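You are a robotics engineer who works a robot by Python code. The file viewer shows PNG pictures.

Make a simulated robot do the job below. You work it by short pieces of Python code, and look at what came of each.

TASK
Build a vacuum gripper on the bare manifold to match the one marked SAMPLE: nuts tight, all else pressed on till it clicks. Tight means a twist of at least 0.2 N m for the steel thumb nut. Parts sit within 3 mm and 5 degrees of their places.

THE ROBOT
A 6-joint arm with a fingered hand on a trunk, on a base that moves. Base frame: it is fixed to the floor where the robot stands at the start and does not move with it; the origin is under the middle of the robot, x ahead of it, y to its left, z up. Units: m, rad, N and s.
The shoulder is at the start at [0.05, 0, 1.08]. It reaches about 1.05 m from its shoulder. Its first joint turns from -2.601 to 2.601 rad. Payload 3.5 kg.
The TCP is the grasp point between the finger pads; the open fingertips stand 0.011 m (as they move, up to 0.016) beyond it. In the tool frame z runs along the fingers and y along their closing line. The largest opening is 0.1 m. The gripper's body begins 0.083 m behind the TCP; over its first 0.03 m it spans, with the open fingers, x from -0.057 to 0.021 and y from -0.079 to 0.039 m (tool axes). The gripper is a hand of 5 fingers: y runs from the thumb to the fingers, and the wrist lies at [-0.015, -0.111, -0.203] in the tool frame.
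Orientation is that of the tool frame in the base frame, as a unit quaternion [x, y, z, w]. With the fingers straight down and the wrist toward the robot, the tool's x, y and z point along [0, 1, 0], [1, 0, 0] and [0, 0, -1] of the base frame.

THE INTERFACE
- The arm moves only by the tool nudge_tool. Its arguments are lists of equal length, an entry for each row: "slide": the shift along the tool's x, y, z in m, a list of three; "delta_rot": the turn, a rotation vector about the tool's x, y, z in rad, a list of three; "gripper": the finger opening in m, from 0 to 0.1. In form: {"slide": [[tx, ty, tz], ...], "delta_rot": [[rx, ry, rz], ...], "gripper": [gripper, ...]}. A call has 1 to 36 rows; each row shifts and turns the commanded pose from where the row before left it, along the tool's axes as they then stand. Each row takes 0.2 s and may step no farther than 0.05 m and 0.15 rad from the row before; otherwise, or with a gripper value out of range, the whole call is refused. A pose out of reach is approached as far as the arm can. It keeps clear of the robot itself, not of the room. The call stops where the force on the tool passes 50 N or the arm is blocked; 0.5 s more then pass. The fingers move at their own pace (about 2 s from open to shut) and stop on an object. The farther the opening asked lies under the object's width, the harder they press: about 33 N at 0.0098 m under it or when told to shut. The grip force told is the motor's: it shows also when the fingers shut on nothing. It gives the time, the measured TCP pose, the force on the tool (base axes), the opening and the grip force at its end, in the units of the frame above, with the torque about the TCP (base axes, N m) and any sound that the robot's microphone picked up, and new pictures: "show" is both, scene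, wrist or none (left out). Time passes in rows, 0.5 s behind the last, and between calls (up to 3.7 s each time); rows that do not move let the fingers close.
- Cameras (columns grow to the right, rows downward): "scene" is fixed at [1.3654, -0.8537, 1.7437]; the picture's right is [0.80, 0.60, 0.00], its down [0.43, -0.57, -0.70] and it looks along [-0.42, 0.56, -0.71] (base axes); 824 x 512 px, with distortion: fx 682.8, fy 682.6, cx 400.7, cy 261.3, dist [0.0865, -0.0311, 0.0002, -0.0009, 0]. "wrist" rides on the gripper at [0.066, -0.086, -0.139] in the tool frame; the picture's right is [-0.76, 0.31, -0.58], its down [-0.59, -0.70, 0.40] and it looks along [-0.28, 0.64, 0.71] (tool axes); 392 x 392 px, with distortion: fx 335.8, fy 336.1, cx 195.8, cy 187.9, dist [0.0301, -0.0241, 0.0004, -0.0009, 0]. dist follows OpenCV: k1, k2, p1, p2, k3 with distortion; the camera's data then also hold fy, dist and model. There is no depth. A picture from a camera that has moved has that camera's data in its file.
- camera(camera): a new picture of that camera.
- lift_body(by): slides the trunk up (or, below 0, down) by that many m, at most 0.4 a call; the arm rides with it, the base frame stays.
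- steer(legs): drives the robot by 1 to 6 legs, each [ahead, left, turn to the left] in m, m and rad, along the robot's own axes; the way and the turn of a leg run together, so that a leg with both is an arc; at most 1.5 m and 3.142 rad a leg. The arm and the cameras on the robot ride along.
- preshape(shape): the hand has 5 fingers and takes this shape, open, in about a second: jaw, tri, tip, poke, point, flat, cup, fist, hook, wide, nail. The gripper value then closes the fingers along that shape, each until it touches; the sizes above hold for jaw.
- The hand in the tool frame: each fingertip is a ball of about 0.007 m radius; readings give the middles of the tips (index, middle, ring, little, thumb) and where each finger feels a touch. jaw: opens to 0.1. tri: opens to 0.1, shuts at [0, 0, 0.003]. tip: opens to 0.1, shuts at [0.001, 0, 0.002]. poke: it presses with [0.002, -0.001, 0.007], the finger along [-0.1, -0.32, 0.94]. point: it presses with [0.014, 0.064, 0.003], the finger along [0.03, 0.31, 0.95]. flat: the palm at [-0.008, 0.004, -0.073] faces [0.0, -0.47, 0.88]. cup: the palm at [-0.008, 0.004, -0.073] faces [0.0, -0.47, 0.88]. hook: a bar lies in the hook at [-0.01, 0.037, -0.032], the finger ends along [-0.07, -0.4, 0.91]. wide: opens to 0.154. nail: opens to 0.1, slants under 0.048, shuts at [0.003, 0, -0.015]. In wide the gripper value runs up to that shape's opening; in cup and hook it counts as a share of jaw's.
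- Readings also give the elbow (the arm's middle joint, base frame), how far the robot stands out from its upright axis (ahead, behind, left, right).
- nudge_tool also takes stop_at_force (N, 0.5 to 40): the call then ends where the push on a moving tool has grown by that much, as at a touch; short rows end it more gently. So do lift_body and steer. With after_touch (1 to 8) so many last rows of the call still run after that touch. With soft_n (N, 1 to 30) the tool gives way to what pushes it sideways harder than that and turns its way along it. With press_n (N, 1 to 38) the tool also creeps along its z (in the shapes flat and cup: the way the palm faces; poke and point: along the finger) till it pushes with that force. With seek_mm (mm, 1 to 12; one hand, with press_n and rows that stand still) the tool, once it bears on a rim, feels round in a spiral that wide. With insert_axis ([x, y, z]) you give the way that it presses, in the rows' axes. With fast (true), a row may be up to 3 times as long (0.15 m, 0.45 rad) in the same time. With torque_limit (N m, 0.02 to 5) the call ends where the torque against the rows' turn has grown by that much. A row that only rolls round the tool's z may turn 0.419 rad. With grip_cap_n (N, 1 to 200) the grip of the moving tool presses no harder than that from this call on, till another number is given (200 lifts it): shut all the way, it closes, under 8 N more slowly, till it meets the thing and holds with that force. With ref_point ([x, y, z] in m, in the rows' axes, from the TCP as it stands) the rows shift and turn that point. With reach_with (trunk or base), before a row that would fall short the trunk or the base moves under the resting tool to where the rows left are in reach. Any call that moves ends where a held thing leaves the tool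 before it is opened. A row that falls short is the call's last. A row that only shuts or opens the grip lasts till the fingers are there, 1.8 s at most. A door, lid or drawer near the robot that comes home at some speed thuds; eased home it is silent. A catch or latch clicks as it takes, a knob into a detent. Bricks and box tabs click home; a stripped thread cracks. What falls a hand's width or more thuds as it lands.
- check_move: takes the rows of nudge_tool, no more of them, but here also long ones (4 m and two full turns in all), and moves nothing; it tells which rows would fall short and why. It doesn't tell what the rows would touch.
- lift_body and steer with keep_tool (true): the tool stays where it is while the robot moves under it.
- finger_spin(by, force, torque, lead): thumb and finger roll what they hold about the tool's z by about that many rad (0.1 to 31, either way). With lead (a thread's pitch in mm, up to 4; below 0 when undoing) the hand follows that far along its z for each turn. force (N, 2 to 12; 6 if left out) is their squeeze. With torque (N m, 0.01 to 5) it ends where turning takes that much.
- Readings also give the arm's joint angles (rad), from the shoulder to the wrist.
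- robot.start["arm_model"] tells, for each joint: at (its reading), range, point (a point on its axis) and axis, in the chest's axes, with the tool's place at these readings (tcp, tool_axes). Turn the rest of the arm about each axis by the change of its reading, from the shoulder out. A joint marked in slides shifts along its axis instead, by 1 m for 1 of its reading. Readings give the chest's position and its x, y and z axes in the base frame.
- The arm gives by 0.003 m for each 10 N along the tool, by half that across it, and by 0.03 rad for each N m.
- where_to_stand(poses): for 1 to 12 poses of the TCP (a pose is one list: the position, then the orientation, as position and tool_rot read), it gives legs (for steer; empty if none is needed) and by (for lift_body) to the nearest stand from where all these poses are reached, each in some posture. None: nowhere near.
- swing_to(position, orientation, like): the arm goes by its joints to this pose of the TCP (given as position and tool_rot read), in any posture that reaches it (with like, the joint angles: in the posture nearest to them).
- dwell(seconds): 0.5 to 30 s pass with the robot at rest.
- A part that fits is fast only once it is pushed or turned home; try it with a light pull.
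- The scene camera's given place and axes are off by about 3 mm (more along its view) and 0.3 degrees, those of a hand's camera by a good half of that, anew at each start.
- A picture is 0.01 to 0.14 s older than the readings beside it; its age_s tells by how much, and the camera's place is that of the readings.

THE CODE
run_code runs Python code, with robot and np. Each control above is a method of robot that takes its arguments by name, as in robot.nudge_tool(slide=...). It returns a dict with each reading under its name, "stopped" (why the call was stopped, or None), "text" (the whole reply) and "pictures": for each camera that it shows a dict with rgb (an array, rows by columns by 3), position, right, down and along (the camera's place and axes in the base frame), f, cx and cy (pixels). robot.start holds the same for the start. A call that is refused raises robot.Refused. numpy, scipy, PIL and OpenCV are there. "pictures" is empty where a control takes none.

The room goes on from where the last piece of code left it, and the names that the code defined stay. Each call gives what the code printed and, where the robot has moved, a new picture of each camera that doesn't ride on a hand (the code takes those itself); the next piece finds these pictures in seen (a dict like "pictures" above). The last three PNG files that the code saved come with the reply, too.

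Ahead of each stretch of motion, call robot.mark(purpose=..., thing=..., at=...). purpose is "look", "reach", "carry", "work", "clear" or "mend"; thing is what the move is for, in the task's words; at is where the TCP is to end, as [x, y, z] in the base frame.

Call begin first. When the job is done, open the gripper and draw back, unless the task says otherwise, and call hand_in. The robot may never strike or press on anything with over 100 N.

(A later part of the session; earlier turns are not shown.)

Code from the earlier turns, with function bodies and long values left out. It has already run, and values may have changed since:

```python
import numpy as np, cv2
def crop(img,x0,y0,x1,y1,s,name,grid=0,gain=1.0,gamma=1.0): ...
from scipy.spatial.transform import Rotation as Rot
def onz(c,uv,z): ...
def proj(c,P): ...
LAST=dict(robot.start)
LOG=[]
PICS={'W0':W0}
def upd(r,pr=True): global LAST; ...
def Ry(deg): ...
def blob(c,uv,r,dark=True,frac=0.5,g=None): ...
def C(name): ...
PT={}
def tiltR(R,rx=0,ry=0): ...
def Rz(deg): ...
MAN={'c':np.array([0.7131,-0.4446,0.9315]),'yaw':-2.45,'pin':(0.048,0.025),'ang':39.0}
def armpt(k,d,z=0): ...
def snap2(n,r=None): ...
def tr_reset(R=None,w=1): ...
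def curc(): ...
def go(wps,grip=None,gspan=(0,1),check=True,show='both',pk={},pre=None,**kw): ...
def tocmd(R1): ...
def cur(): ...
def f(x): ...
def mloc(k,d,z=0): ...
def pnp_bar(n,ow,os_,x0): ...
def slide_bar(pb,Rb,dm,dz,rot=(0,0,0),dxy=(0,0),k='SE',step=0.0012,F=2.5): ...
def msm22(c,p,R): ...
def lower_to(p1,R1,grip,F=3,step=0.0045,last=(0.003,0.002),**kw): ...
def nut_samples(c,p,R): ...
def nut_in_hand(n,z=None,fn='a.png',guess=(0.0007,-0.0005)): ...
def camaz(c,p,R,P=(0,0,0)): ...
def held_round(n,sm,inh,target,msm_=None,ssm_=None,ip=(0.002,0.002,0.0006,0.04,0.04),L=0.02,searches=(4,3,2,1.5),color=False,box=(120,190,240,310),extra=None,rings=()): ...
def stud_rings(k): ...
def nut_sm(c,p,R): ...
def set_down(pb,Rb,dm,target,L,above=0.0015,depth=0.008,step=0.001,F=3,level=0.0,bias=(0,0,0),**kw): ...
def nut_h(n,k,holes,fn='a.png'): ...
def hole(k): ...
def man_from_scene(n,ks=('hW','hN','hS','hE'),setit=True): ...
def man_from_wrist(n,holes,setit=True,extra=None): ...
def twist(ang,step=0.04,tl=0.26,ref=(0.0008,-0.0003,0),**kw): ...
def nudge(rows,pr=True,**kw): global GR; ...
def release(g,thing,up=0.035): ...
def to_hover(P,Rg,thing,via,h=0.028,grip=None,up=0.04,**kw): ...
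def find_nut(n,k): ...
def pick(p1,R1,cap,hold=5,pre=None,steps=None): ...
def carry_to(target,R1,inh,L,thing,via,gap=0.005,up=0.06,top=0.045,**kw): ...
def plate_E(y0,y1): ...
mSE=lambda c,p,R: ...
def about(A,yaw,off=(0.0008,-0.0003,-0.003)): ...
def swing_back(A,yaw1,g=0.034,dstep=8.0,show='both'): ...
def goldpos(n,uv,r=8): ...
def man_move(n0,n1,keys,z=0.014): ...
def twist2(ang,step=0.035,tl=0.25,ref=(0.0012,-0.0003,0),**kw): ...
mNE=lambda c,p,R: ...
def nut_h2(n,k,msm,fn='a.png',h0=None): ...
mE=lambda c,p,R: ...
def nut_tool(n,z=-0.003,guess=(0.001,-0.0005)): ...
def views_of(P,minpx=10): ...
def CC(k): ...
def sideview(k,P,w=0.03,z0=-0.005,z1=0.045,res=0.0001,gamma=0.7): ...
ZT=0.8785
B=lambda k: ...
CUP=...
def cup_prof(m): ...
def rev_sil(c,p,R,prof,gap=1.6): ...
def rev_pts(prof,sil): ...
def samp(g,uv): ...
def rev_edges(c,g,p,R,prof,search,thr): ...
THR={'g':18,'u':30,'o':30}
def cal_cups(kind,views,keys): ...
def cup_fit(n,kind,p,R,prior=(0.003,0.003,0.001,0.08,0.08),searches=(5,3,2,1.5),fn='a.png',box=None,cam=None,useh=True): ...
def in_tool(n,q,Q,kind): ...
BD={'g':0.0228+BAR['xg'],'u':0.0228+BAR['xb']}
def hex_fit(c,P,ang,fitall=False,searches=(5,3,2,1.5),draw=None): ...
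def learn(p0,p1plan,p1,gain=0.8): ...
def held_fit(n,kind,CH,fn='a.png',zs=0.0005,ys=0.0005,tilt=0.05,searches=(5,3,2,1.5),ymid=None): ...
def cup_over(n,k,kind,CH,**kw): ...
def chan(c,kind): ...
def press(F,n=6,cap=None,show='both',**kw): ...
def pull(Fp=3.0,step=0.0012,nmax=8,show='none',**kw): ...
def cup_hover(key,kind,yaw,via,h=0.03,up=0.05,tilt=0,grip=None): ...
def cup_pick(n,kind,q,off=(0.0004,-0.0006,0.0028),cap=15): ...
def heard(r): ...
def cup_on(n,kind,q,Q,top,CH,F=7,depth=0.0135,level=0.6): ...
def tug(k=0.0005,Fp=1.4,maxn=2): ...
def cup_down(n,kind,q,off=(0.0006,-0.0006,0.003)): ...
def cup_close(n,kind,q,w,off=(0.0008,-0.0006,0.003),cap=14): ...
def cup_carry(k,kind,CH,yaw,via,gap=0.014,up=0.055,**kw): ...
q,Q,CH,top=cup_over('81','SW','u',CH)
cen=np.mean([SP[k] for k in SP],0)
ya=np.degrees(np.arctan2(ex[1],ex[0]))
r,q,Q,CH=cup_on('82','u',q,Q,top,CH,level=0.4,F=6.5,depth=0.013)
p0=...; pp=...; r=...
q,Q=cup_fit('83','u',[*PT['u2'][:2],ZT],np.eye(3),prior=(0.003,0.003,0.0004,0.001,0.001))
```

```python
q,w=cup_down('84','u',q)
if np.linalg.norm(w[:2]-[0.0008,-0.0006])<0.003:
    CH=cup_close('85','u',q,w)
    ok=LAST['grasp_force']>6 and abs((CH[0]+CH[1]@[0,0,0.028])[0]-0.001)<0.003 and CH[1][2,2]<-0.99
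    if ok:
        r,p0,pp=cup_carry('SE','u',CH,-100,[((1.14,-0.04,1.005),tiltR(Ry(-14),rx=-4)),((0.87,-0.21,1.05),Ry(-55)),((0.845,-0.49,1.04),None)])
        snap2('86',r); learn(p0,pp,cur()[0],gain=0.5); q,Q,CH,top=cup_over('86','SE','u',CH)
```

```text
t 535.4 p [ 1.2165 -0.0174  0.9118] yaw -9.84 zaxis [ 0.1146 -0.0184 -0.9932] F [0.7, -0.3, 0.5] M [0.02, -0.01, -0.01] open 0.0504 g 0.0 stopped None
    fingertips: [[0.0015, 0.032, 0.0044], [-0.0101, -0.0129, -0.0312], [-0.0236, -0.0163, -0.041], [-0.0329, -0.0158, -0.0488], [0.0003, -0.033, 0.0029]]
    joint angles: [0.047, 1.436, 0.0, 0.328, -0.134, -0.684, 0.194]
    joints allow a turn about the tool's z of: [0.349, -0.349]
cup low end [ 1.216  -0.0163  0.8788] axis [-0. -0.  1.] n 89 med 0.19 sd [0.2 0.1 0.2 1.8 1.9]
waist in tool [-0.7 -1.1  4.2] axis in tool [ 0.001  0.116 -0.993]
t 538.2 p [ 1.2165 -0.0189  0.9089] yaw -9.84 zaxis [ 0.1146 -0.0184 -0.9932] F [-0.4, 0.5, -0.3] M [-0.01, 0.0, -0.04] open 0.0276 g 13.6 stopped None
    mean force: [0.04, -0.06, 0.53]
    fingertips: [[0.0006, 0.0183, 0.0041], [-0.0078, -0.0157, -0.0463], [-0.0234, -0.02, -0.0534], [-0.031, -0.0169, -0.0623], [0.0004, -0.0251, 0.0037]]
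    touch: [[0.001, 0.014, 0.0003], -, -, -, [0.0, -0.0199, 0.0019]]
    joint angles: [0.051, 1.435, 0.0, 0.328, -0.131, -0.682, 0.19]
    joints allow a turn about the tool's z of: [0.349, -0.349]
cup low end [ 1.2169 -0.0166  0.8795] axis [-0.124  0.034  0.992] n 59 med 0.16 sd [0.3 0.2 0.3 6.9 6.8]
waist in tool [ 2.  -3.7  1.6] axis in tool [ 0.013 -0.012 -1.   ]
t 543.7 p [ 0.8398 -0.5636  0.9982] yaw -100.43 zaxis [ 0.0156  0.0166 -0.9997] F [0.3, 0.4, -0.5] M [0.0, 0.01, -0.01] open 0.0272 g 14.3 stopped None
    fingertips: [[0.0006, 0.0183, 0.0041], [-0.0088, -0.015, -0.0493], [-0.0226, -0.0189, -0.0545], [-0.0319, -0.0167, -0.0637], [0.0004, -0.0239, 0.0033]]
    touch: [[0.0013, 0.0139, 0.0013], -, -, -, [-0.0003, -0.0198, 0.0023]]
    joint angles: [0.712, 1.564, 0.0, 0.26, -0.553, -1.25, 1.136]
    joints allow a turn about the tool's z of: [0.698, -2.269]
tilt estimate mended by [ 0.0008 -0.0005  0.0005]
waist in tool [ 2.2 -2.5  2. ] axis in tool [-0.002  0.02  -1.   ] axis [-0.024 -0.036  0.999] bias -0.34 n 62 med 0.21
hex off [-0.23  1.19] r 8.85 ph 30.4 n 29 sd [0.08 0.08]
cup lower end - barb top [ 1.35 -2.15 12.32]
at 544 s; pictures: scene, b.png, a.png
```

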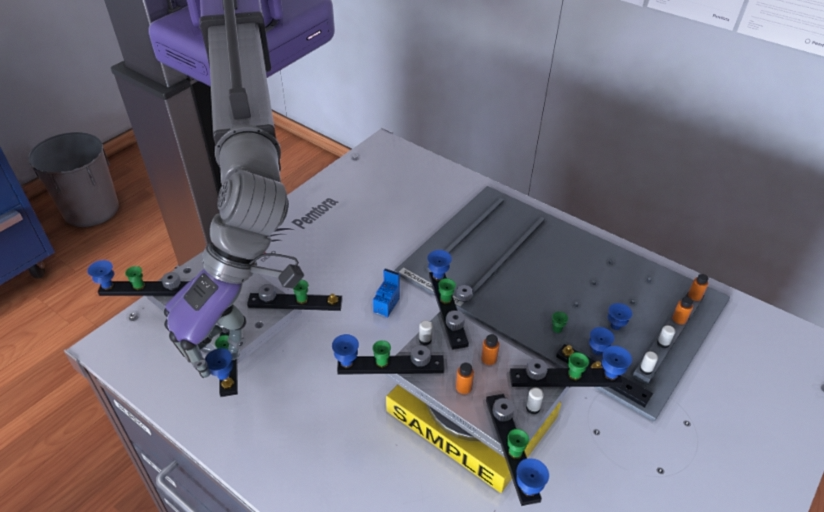

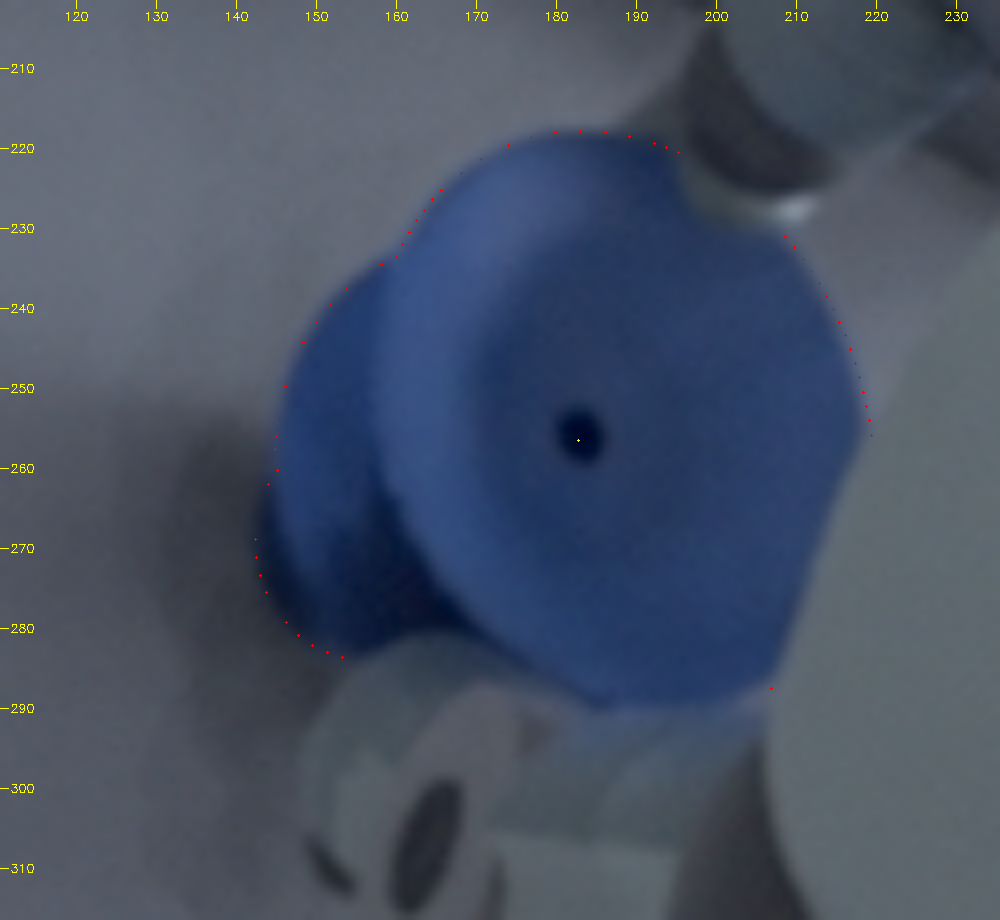

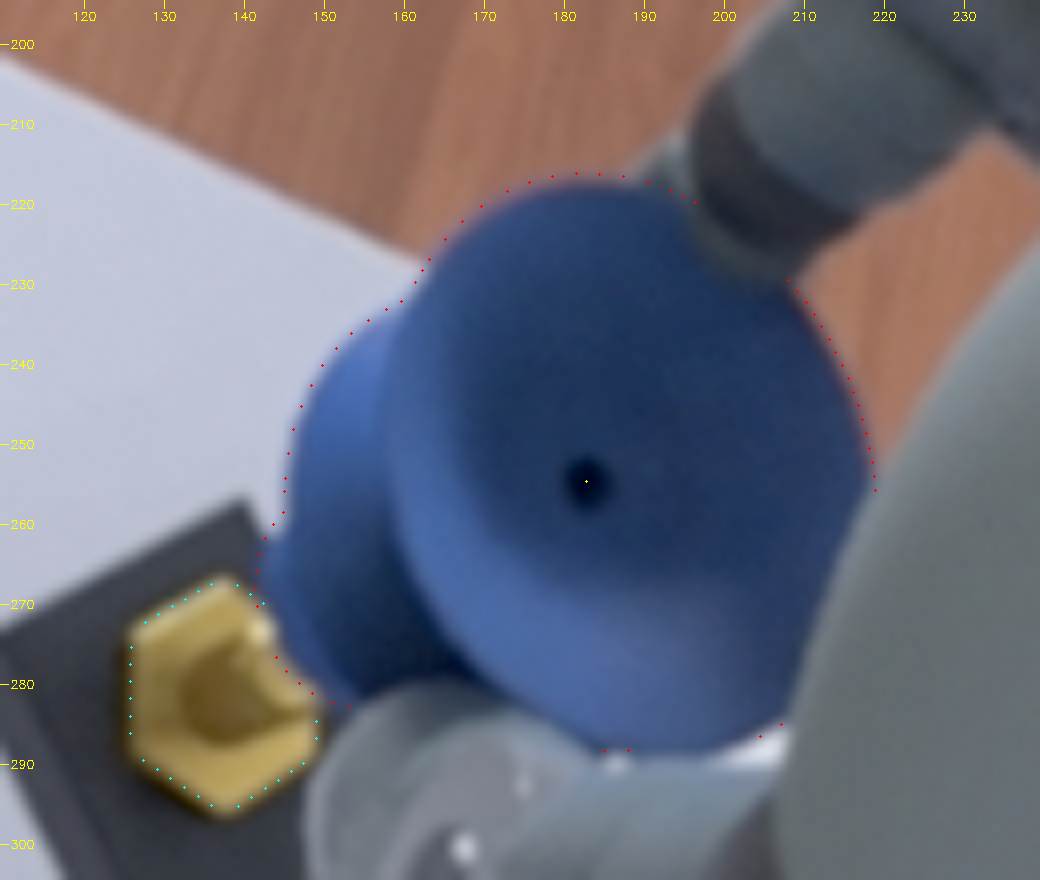

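```python
r,q,Q,CH=cup_on('87','u',q,Q,top,CH,level=0.55,F=6.5,depth=0.0135)
if any('snap' in h for h in heard(r)): r,F=tug(k=0.0007,maxn=3)
```

```text
t 547.0 p [ 0.838  -0.5607  0.9755] yaw -100.21 zaxis [ 0.0056 -0.0045 -1.    ] F [3.0, -2.1, 1.6] M [0.04, -0.01, 0.0] open 0.0274 g 13.7 stopped stopped in row 13: the force on the tool changed by as much as was asked; the commanded pose now lies on the row's line, as far along as the tool got
    fingertips: [[0.0006, 0.0183, 0.0041], [-0.0088, -0.015, -0.0493], [-0.0226, -0.0189, -0.0545], [-0.0319, -0.0167, -0.0637], [0.001, -0.024, 0.0035]]
    touch: [[0.0011, 0.0138, -0.0004], -, -, -, [0.0006, -0.0188, 0.0016]]
    joint angles: [0.703, 1.531, 0.0, 0.257, -0.588, -1.223, 1.166]
    joints allow a turn about the tool's z of: [0.698, -2.269]
    heard: snap
    stopped in row 13: the force on the tool changed by as much as was asked; the commanded pose now lies on the row's line, as far along as the tool got
waist in tool [ 2.6 -1.9  2. ] axis in tool [-0.003  0.019 -1.   ] axis [-0.012 -0.012  1.   ] bias -0.25 n 62 med 0.19
lower end - barb top [-0.39 -0.23 -9.55] ['heard: snap']
rose 2.1 mm, force [ 3.7 -1.7 -2.1] [3.7, -1.9, -2.3] z 0.9758 [] None
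at 548 s; pictures: scene, a.png
```

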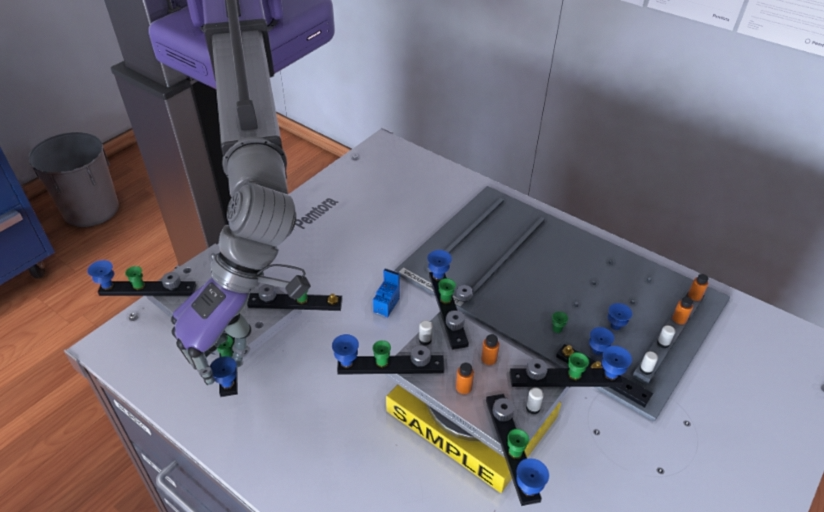

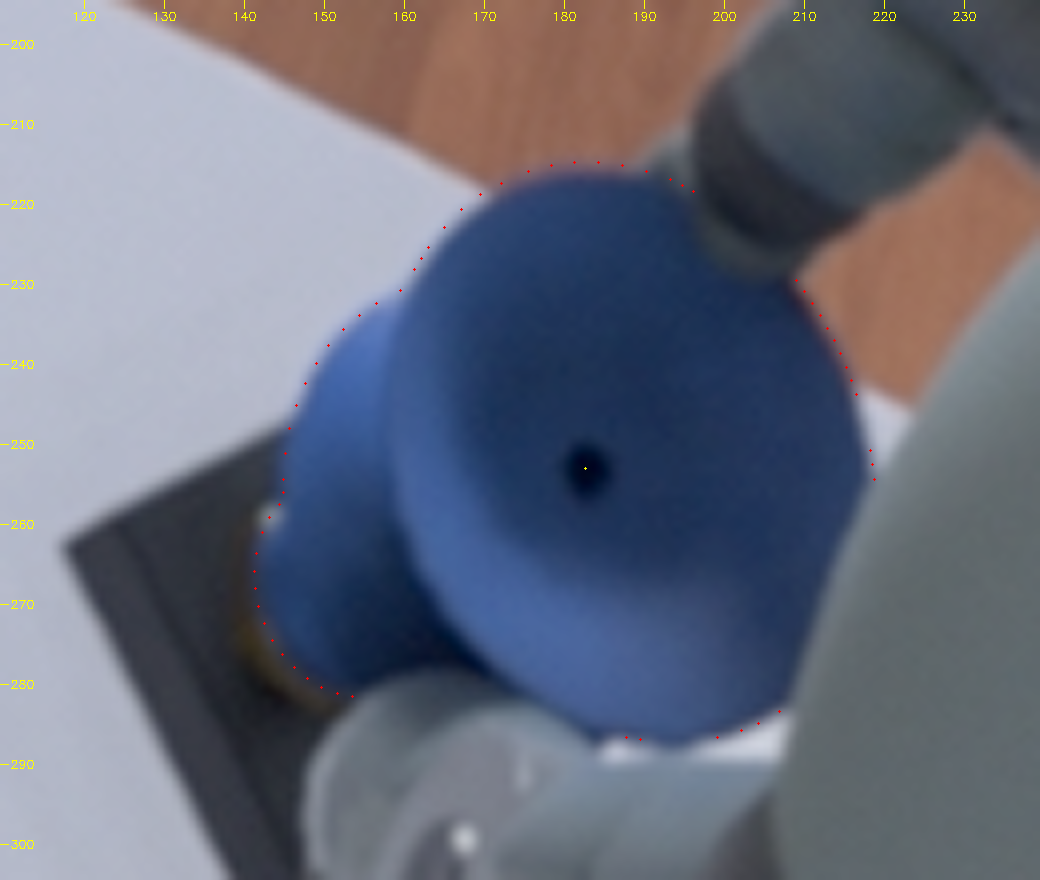

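```python
r=release(0.048,'blue suction cup')
p,R=curc(); PK=np.array([1.12,-0.07,1.07]); Rk=tocmd(Ry(-42))
robot.mark(purpose='reach',thing='blue suction cup',at=[1.215,-0.079,0.91])
r=go([(p+[0,0,0.06],R),((0.90,-0.40,1.085),tocmd(Ry(-80))),(PK,Rk)],grip=0.05,pk=dict(vstart=0.008,vend=0.012,acc=0.013))
snap2('88',r); man_from_scene('88')
poses=[[1.265,-0.184,0.8915]+list(Rot.from_matrix(Ry(-90)).as_quat()),[0.63,-0.392,0.95]+list(Rot.from_matrix(Ry(-133)).as_quat()),[0.702,-0.476,0.96]+list(Rot.from_matrix(Ry(-95)).as_quat()),[1.29,0.045,0.92]+list(Rot.from_matrix(Ry(-40)).as_quat()),[0.9875,-0.177,0.896]+list(Rot.from_matrix(Ry(-70)).as_quat())]
print(robot.where_to_stand(poses=[[float(v) for v in x] for x in poses])['text'])
```

```text
t 550.5 p [ 0.8385 -0.5605  0.9757] yaw -100.33 zaxis [ 0.0034 -0.0063 -1.    ] F [-0.5, -0.2, -0.1] M [0.0, 0.0, -0.02] open 0.0535 g 0.1 stopped None
    mean force: [0.03, -0.49, 0.08]
    fingertips: [[-0.0001, 0.0317, 0.003], [-0.0093, -0.0114, -0.0325], [-0.0239, -0.0166, -0.0412], [-0.0332, -0.016, -0.0499], [-0.0006, -0.0337, 0.0025]]
    joint angles: [0.702, 1.531, 0.0, 0.257, -0.588, -1.225, 1.168]
    joints allow a turn about the tool's z of: [0.698, -2.269]
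t 555.3 p [ 1.1177 -0.0676  1.0717] yaw -42.10 zaxis [ 0.  0. -1.] F [0.8, -0.3, -0.2] M [0.0, 0.03, 0.03] open 0.0488 g 0.1 stopped None
    fingertips: [[-0.0001, 0.0317, 0.003], [-0.0079, -0.0119, -0.0331], [-0.0247, -0.0159, -0.0417], [-0.0331, -0.0163, -0.0488], [-0.0002, -0.0315, 0.0024]]
    joint angles: [0.049, 1.66, 0.0, 0.267, -0.422, -1.166, 0.754]
    joints allow a turn about the tool's z of: [0.698, -1.745]
manifold [ 0.7042 -0.4464 -3.7413] moved [0. 0.] 0.01 res [ 0.1 -0.1  0.1 -0.1  0.2  0.2 -0.3 -0.1]
legs: None
by: None
at 555 s; pictures: scene
```

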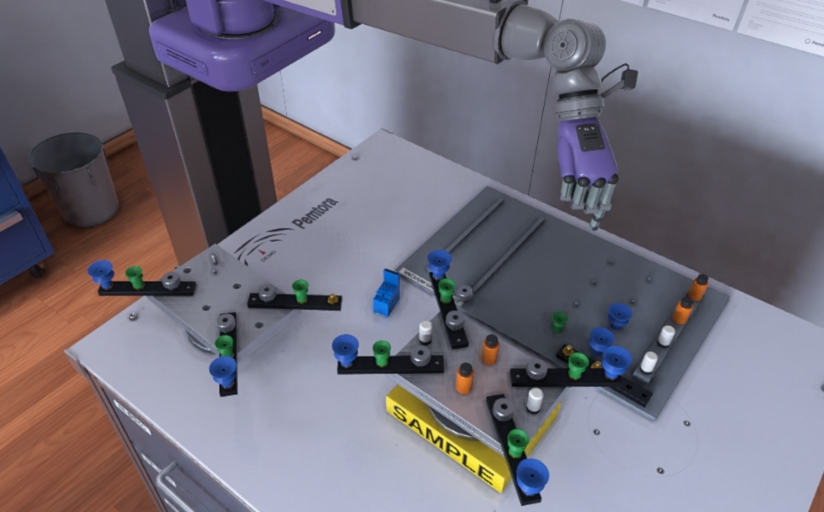

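```python
def wts(lst):
    ps=[[float(v) for v in list(p)+list(Rot.from_matrix(Ry(y)).as_quat())] for p,y in lst]; r=robot.where_to_stand(poses=ps); return r['text'].replace('\n',' | ')
b4=((1.265,-0.184,0.8915),-90); nw=((0.63,-0.392,0.95),-133); hs=((0.702,-0.476,0.96),-95); pl=((1.29,0.045,0.92),-30); pw=((1.29,-0.143,0.92),-40); n3=((0.9875,-0.177,0.896),-70)
for name,l in (('b4',[b4]),('pl',[pl]),('pw',[pw]),('b4 nw',[b4,nw]),('pl hs',[pl,hs]),('pw hs',[pw,hs]),('b4 nw hs',[b4,nw,hs]),('far',[((1.45,0.0,0.95),-20)]),('far2',[((1.55,0.1,0.95),-20)])): print(name,wts(l))
print(LAST['robot x, y, heading'])
crop(PICS['W88']['rgb'],0,0,392,392,2,'a.png',20,gamma=0.7)
ims=[k for k in PICS if k[0]=='W' and any(np.degrees(np.arccos(np.clip((np.array(P)-PICS[k]['position'])@np.array(PICS[k]['along'])/np.linalg.norm(np.array(P)-PICS[k]['position']),-1,1)))<33 for P in ([0.9,0.5,0],[1.1,0.4,0],[0.7,0.5,0]))]; print(ims)
```

```text
b4 legs: [[0.675, 0.45, 0.0]] | by: 0.0
pl legs: [[0.45, 0.45, 0.0]] | by: 0.0
pw legs: [[0.6, 0.45, 0.0]] | by: 0.0
b4 nw legs: [[0.6, 0.45, 0.0], [0.0, 0.0, -1.047]] | by: 0.0
pl hs legs: None | by: None
pw hs legs: None | by: None
b4 nw hs legs: None | by: None
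far legs: [[0.6, 0.45, 0.0]] | by: 0.0
far2 legs: [[0.675, 0.45, 0.0]] | by: 0.0
[0.2308, 0.0273, -0.003]
['W20', 'W21']
at 555 s; pictures: scene, a.png
```

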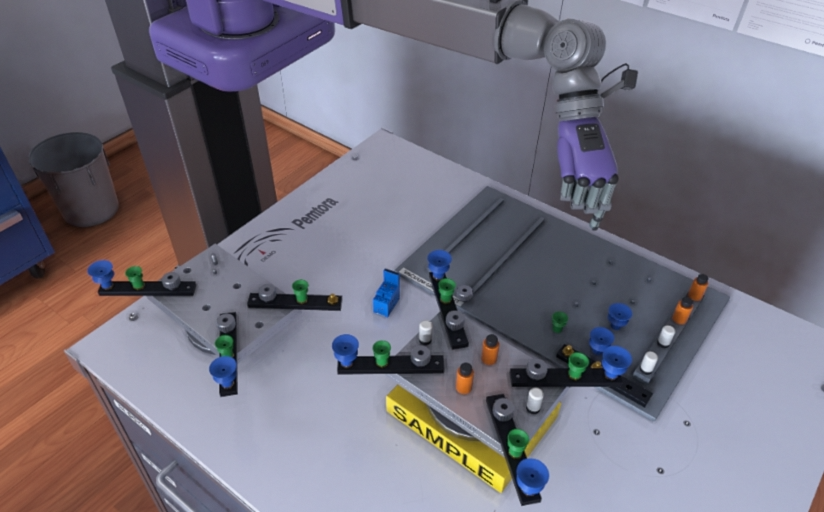

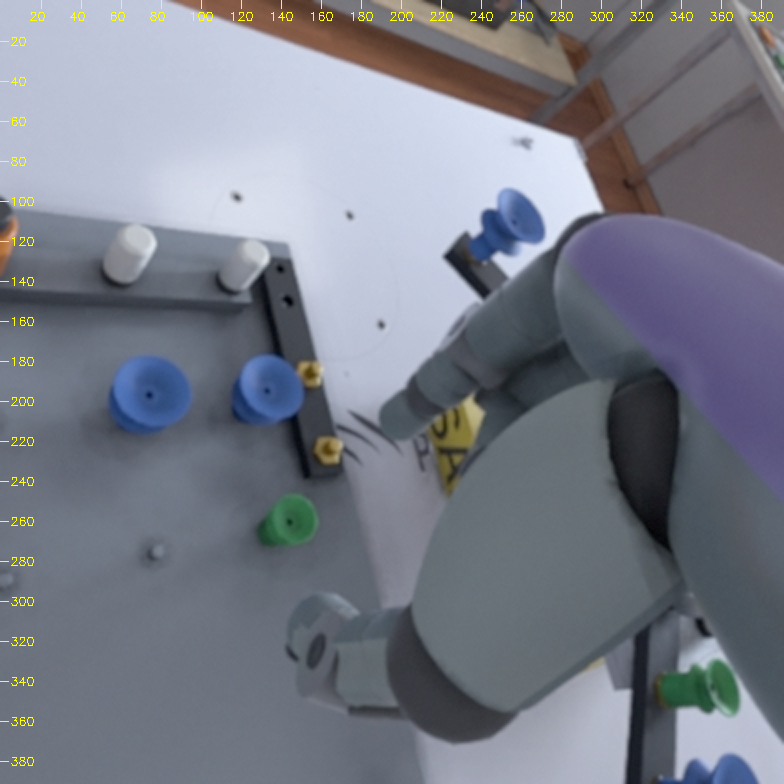

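```python
robot.mark(purpose='reach',thing='blue suction cup',at=[1.215,-0.079,0.91])
r=robot.steer(legs=[[-0.015,0.12,0.0],[0.009,0.532,-1.568],[0.013,0.20,0.0]],keep_tool=True); upd(r); tr_reset()
print(r['text']); snap2('89',r); crop(PICS['W89']['rgb'],0,0,392,392,2,'a.png',20,gamma=0.7);
```

```text
t 575.1 p [ 1.1134 -0.0707  1.0714] yaw -41.74 zaxis [ 0.  0. -1.] F [-0.2, -0.2, -0.5] M [0.05, -0.02, 0.01] open 0.0488 g 0.0 stopped None
    fingertips: [[-0.0001, 0.0317, 0.003], [-0.0079, -0.0119, -0.0331], [-0.0247, -0.0159, -0.0417], [-0.0331, -0.0163, -0.0488], [-0.0002, -0.0315, 0.0024]]
    joint angles: [-0.545, 1.702, 0.0, 0.028, 0.197, -1.082, -0.325]
    cut short: leg 2
clock: 575.1
position: [1.1134, -0.0707, 1.0714]
tool_rot: [0.913, 0.409, 0.0, 0.0]
ft_force: [-0.2, -0.2, -0.5]
moment: [0.05, -0.02, 0.01]
opening: 0.0488
grasp_force: 0.0
shape: tip
fingertips: [[-0.0001, 0.0317, 0.003], [-0.0079, -0.0119, -0.0331], [-0.0247, -0.0159, -0.0417], [-0.0331, -0.0163, -0.0488], [-0.0002, -0.0315, 0.0024]]
joint angles: [-0.545, 1.702, 0.0, 0.028, 0.197, -1.082, -0.325]
elbow: [0.9667, 0.0789, 1.2619]
trunk travel left (down, up): [-0.704, 0.006]
robot x, y, heading: [0.7554, 0.4688, -1.561]
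stands out: [0.606, 0.336, 0.398, 0.313]
chest position: [0.7558, 0.4704, 1.2092]
chest axes: [[0.0085, -1.0, -0.0004], [1.0, 0.0085, -0.0014], [0.0014, -0.0004, 1.0]]
cut short: leg 2
at 575 s; pictures: scene, a.png
```

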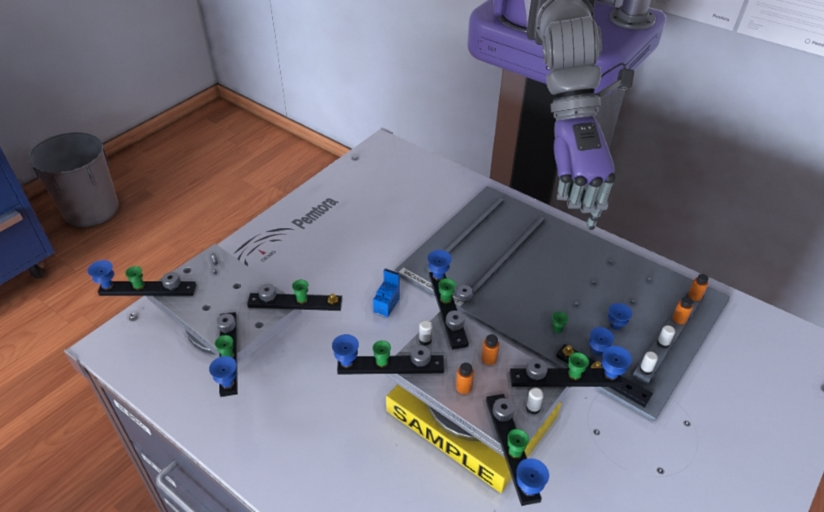

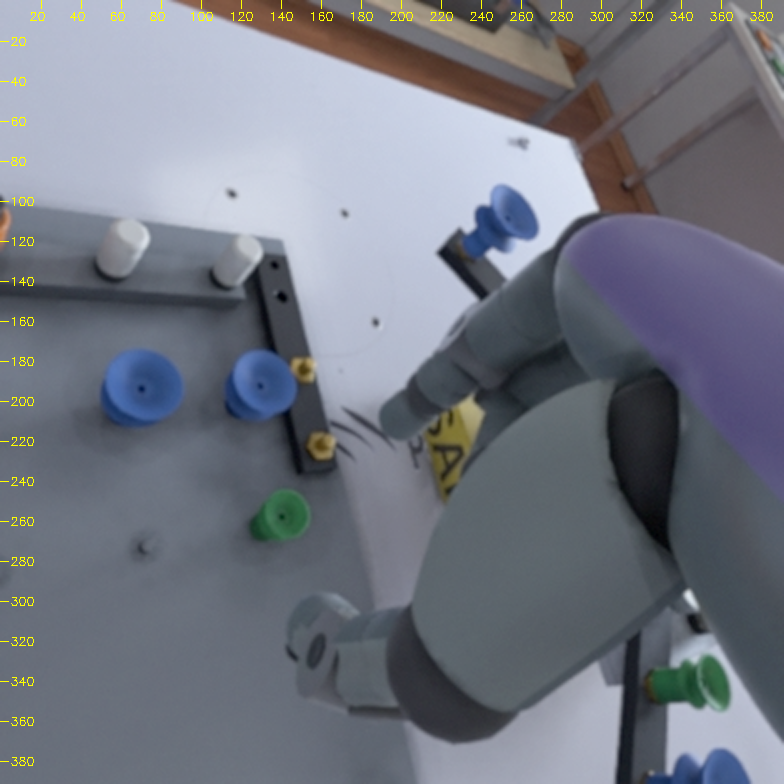

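```python
PT['u3']=np.array([1.215,-0.079,0.9078]); PT['u4']=np.array([1.214,-0.142,0.9078])
for n in ('88','89'):
    for key,kind in (('u3','u'),('u4','u'),('g4','g')):
        q_,Q_=cup_fit(n,kind,[*PT[key][:2],ZT],np.eye(3),prior=(0.003,0.003,0.0004,0.001,0.001),fn=None)
        if n=='88': PT[key][:2]=q_[:2]
cS=C('S89'); man_from_scene('89')
for k in ('SW','SE','NE'):
    s=k
    for kind in 'gu':
        if (k,kind)==('NE','u'): continue
        P=armpt(k,BD[kind],0.014+CUP[kind]['zh']); uv=blob(cS,proj(cS,P)[0],3); uv=blob(cS,uv,2.5); s+=' %s %s'%(kind,np.round((Rz(-MAN['yaw'])@(onz(cS,uv,P[2])-MAN['c']))[:2]*1000,1))
    P=armpt(k,0.0228,0.0307); uv=blob(cS,proj(cS,P)[0],4); uv=blob(cS,uv,4); s+=' nut %s'%np.round((Rz(-MAN['yaw'])@(onz(cS,uv,P[2])-MAN['c']))[:2]*1000,1)
    print(s)
print('stud model',mloc('NE',0.0228)*1000)
cS=C('S53'); s=''
for k,uv in {'NW':(455,317),'SW':(420,352),'NE':(537,366),'SE':(503,406)}.items():
    uv=blob(cS,uv,4); s+=' %s %s'%(k,np.round((Rz(-ya)@(onz(cS,uv,0.974+0.0307)-cen))[:2]*1000,1))
print('sample nuts',s)
```

```text
cup low end [ 1.2152 -0.0796  0.8785] axis [-0.  0.  1.] n 64 med 0.10 sd [0.2 0.2 0.4 1.  1. ]
cup low end [ 1.2127 -0.1408  0.8822] axis [-0.  0.  1.] n 53 med 0.15 sd [0.6 0.9 1.4 1.  1. ]
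cup low end [ 1.144  -0.1415  0.8785] axis [-0.  0.  1.] n 46 med 0.11 sd [0.1 0.3 0.4 1.  1. ]
cup low end [ 1.2144 -0.0788  0.8784] axis [-0.  0.  1.] n 63 med 0.10 sd [0.2 0.2 0.4 1.  1. ]
cup low end [ 1.2118 -0.1396  0.8821] axis [-0.  0.  1.] n 52 med 0.18 sd [0.6 0.9 1.4 1.  1. ]
cup low end [ 1.1435 -0.1407  0.8784] axis [-0.  0.  1.] n 44 med 0.17 sd [0.1 0.3 0.4 1.  1. ]
manifold [ 0.7042 -0.4464 -3.7349] moved [-0.  0.] 0.01 res [ 0.1 -0.1  0.  -0.1  0.2  0.3 -0.3 -0.1]
SW g [-107.2  -73.1] u [-143.6 -104.2] nut [-67.  -39.2]
SE g [105.5 -71.5] u [ 143.2 -101.8] nut [ 65.5 -39.4]
NE g [107.1  72.8] nut [65.5 40.6]
stud model [66.2189 39.8485  0.    ]
sample nuts  NW [-65.7  39.1] SW [-65.8 -40.4] NE [66.4 39.3] SE [ 66.2 -40.5]
at 575 s; pictures: none, as the robot has not moved
```

```python
PT['u4'][:2]=[1.2135,-0.1425]
Rg=tocmd(Ry(-32)); P=np.array([*PT['u4'][:2],ZT+0.0313]); p0=cur()[0]
robot.mark(purpose='reach',thing='blue suction cup',at=[float(v) for v in P])
r=go([(P+[-0.012,0.01,0.075],Rg),(P+[0,0,0.05],Rg),(P+[0,0,0.03],Rg)],pk=dict(vstart=0.01,vend=0.006,acc=0.013))
snap2('90',r)
q,Q=cup_fit('90','u',[*PT['u4'][:2],ZT],np.eye(3),prior=(0.003,0.003,0.0004,0.001,0.001))
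crop(PICS['W90']['rgb'],0,0,392,392,3,'b.png',20,gamma=0.7);
```

```text
t 577.2 p [ 1.2143 -0.1438  0.9416] yaw -32.00 zaxis [ 0.  0. -1.] F [-0.1, 0.7, 0.2] M [-0.01, -0.01, -0.01] open 0.0488 g 0.0 stopped None
    fingertips: [[-0.0001, 0.0317, 0.003], [-0.0079, -0.0119, -0.0331], [-0.0247, -0.0159, -0.0417], [-0.0331, -0.0163, -0.0488], [-0.0002, -0.0315, 0.0024]]
    joint angles: [-0.593, 1.47, 0.0, 0.152, 0.318, -0.888, -0.536]
    joints allow a turn about the tool's z of: [2.618, -1.92]
cup low end [ 1.2121 -0.1422  0.8794] axis [-0.  0.  1.] n 73 med 0.20 sd [0.1 0.2 0.4 1.  1. ]
at 577 s; pictures: scene, a.png, b.png
```

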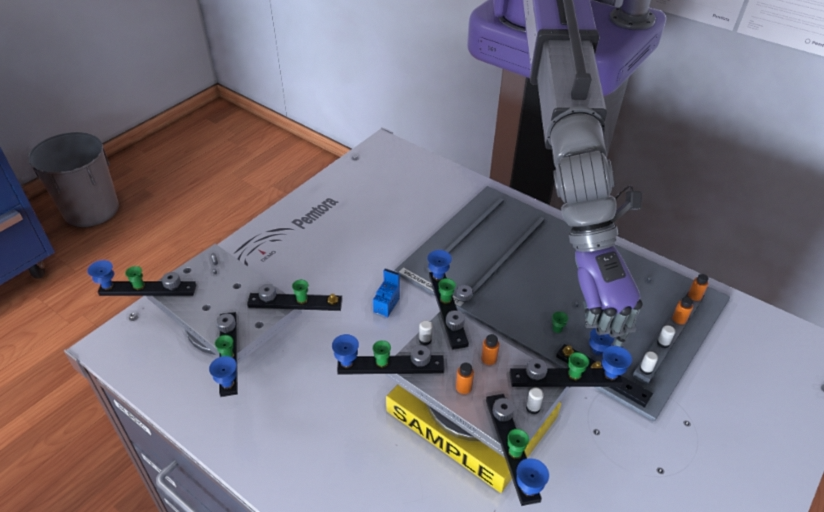

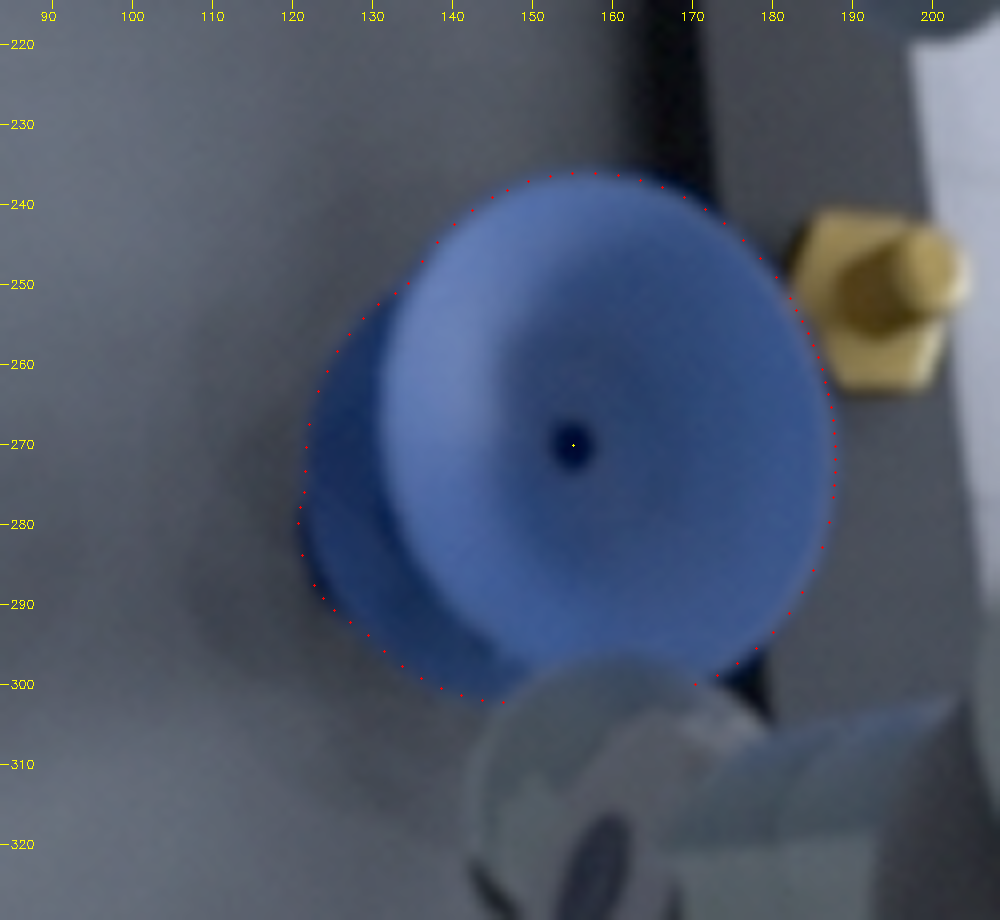

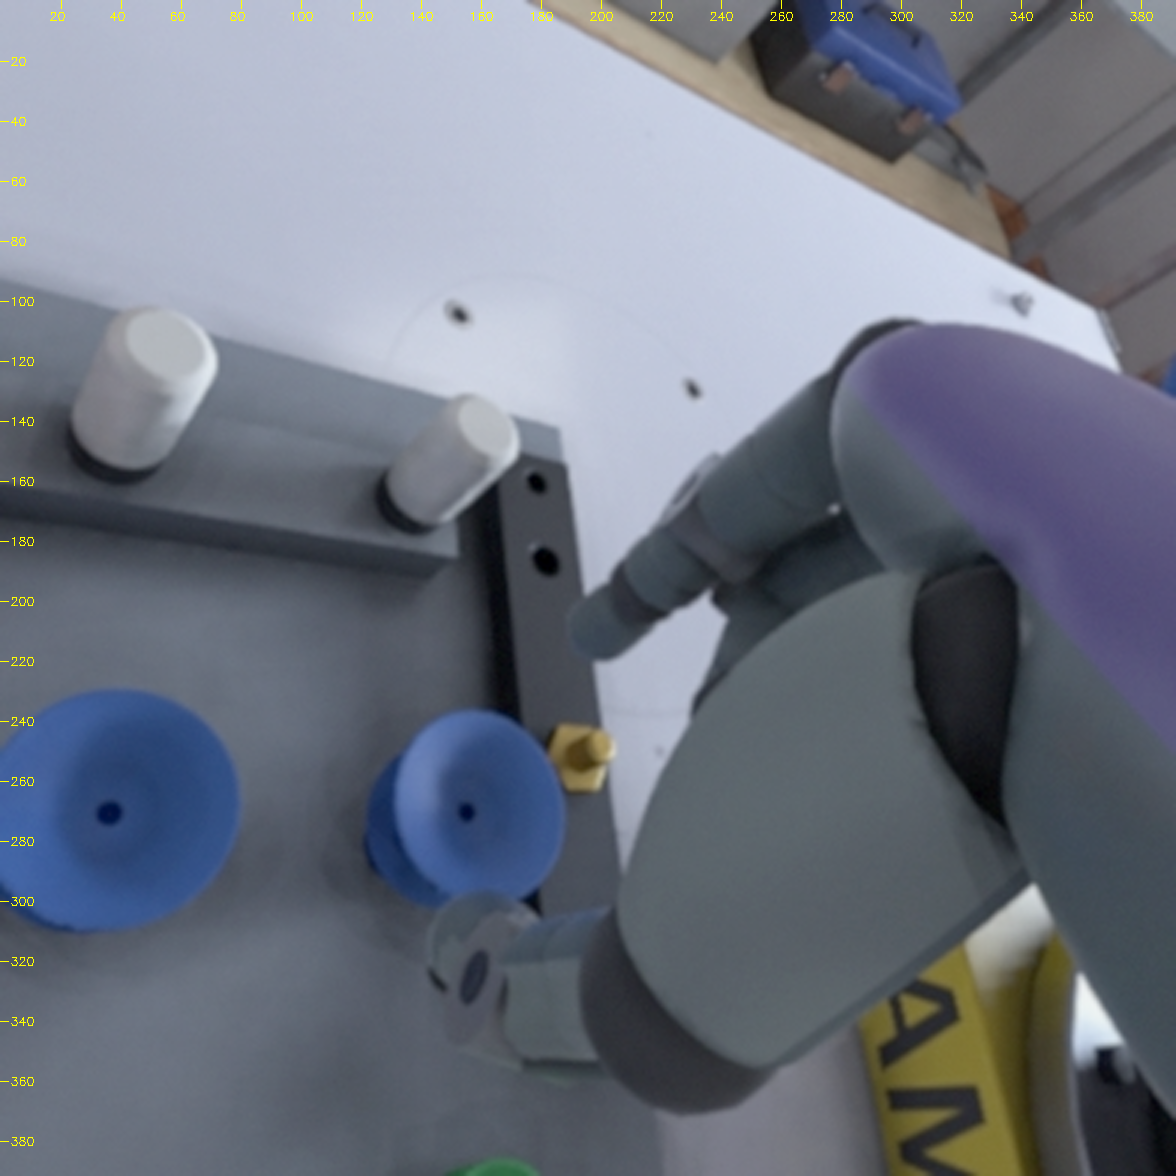

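```python
q=np.array([q[0]+0.0001,q[1]-0.0003,0.8789])
q,w=cup_down('91','u',q)
if np.linalg.norm(w[:2]-[0.0008,-0.0006])<0.003:
    CH=cup_close('92','u',q,w)
    ok=LAST['grasp_force']>6 and abs((CH[0]+CH[1]@[0,0,0.028])[0]-0.001)<0.003 and CH[1][2,2]<-0.99
    if ok:
        r,p0,pp=cup_carry('NE','u',CH,-66,[((1.17,-0.15,1.05),Ry(-38)),((1.06,-0.21,1.09),Ry(-48)),((0.93,-0.30,1.085),None)],up=0.07)
        snap2('93',r); learn(p0,pp,cur()[0],gain=0.7); q,Q,CH,top=cup_over('93','NE','u',CH)
```

```text
t 578.5 p [ 1.2133 -0.1441  0.9095] yaw -32.00 zaxis [ 0.0027 -0.0008 -1.    ] F [-0.4, 1.1, -0.2] M [-0.01, 0.0, -0.01] open 0.0488 g 0.0 stopped None
    fingertips: [[-0.0001, 0.0317, 0.003], [-0.0079, -0.0119, -0.0331], [-0.0247, -0.0159, -0.0417], [-0.0331, -0.0163, -0.0488], [-0.0002, -0.0315, 0.0024]]
    joint angles: [-0.592, 1.421, 0.0, 0.155, 0.332, -0.841, -0.559]
    joints allow a turn about the tool's z of: [2.793, -1.92]
cup low end [ 1.2132 -0.1421  0.8786] axis [-0.     0.001  1.   ] n 93 med 0.19 sd [0.1 0.2 0.2 2.  1.9]
waist in tool [ 1.7 -1.   2.7] axis in tool [ 0.002  0.001 -1.   ]
t 581.3 p [ 1.2122 -0.1421  0.9101] yaw -32.00 zaxis [ 0.0027 -0.0008 -1.    ] F [0.7, -0.7, 0.0] M [0.02, 0.0, 0.0] open 0.0296 g 14.0 stopped None
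    mean force: [0.03, -0.25, 0.08]
    fingertips: [[0.001, 0.0188, 0.0039], [-0.0082, -0.0154, -0.047], [-0.0233, -0.0192, -0.0528], [-0.032, -0.0166, -0.0623], [-0.0001, -0.0238, 0.0031]]
    touch: [[0.001, 0.0151, 0.0044], -, -, -, [0.0003, -0.0186, 0.0018]]
    joint angles: [-0.593, 1.421, 0.0, 0.154, 0.33, -0.843, -0.557]
    joints allow a turn about the tool's z of: [2.793, -1.92]
cup low end [ 1.2152 -0.1429  0.8791] axis [-0.134  0.066  0.989] n 56 med 0.21 sd [0.2 0.3 0.4 8.5 9.4]
waist in tool [-0.4 -1.6  3.5] axis in tool [-0.013 -0.147 -0.989]
at 581 s; pictures: scene, a.png, b.png
```

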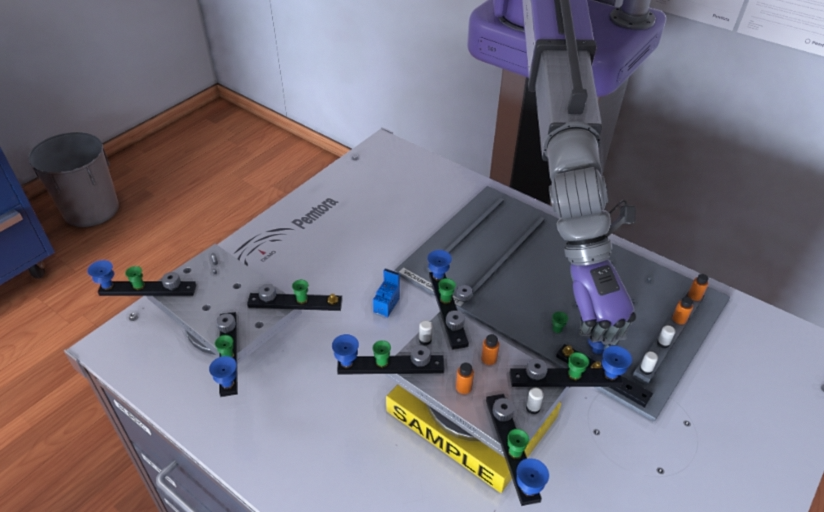

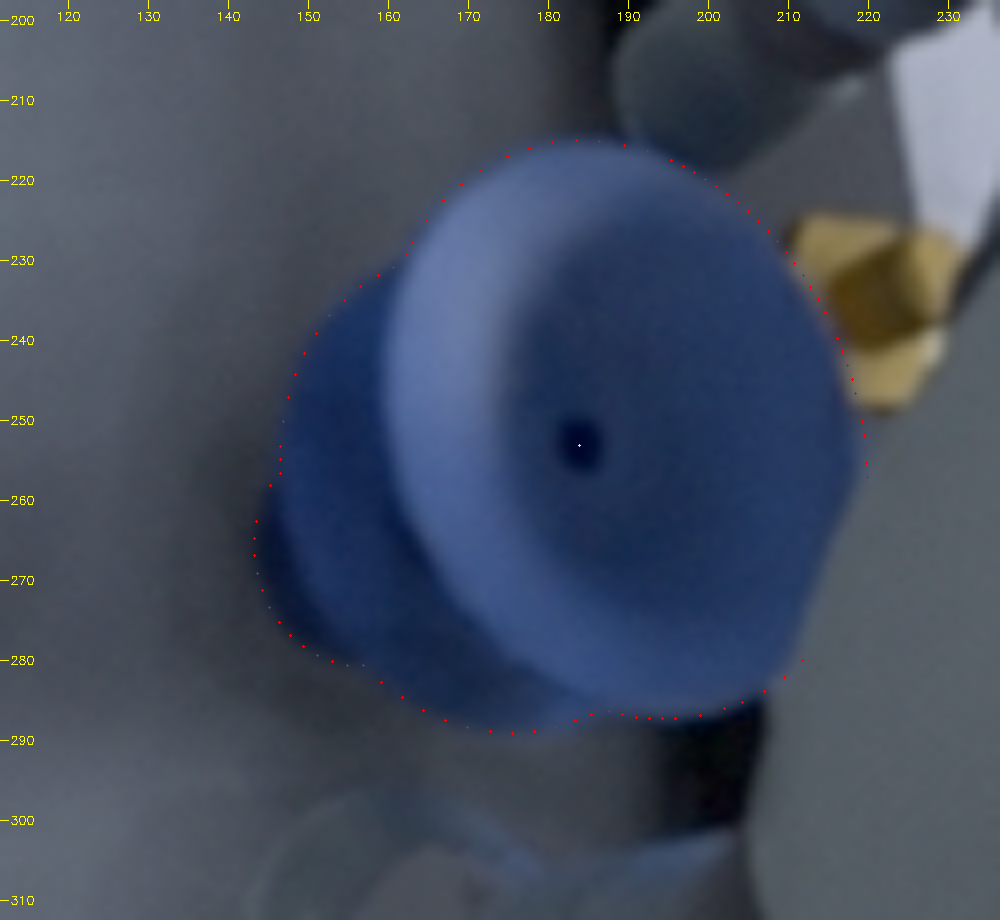

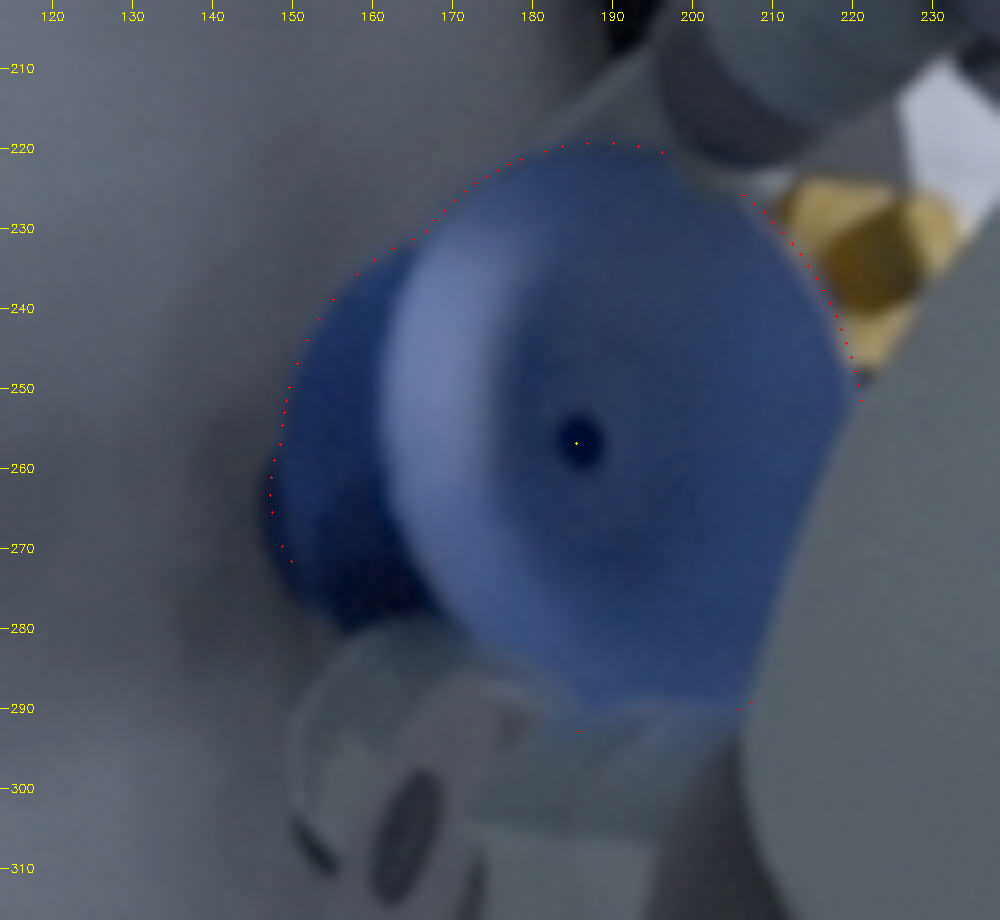

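```python
THR['u']=12
q,Q,CH,dr=held_fit('92','u',CH,fn='b.png',zs=0.001)
r,p0,pp=cup_carry('NE','u',CH,-66,[((1.17,-0.15,1.05),Ry(-38)),((1.06,-0.21,1.09),Ry(-48)),((0.93,-0.30,1.085),None)],up=0.07)
snap2('93',r); learn(p0,pp,cur()[0],gain=0.7); q,Q,CH,top=cup_over('93','NE','u',CH,zs=0.001)
```

```text
waist in tool [-0.2 -1.7  3.3] axis in tool [-0.01  -0.158 -0.987] axis [-0.142  0.075  0.987] bias -0.12 n 60 med 0.19
t 585.4 p [ 0.856  -0.3569  1.0012] yaw -65.88 zaxis [-0.0809  0.1396 -0.9869] F [0.0, 0.5, 0.2] M [-0.04, 0.01, 0.02] open 0.0297 g 14.0 stopped None
    fingertips: [[0.001, 0.0188, 0.0039], [-0.0085, -0.0156, -0.0488], [-0.0229, -0.0199, -0.0552], [-0.0314, -0.0168, -0.0639], [0.0019, -0.024, 0.0033]]
    touch: [[0.0007, 0.0153, 0.0042], -, -, -, [0.0017, -0.0187, 0.0017]]
    joint angles: [-0.075, 1.587, 0.0, 0.234, 0.159, -1.124, -0.379]
    joints allow a turn about the tool's z of: [1.92, -0.698]
tilt estimate mended by [-0.0002  0.0012  0.0021]
waist in tool [ 0.3 -1.7  3.3] axis in tool [-0.045 -0.053 -0.998] axis [ 0.018 -0.11   0.994] bias -0.26 n 41 med 0.19
hex off [ 0.31 -2.02] r 8.91 ph 29.6 n 24 sd [0.08 0.09]
cup lower end - barb top [-0.66  3.27 15.28]
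at 585 s; pictures: scene, b.png, a.png
```

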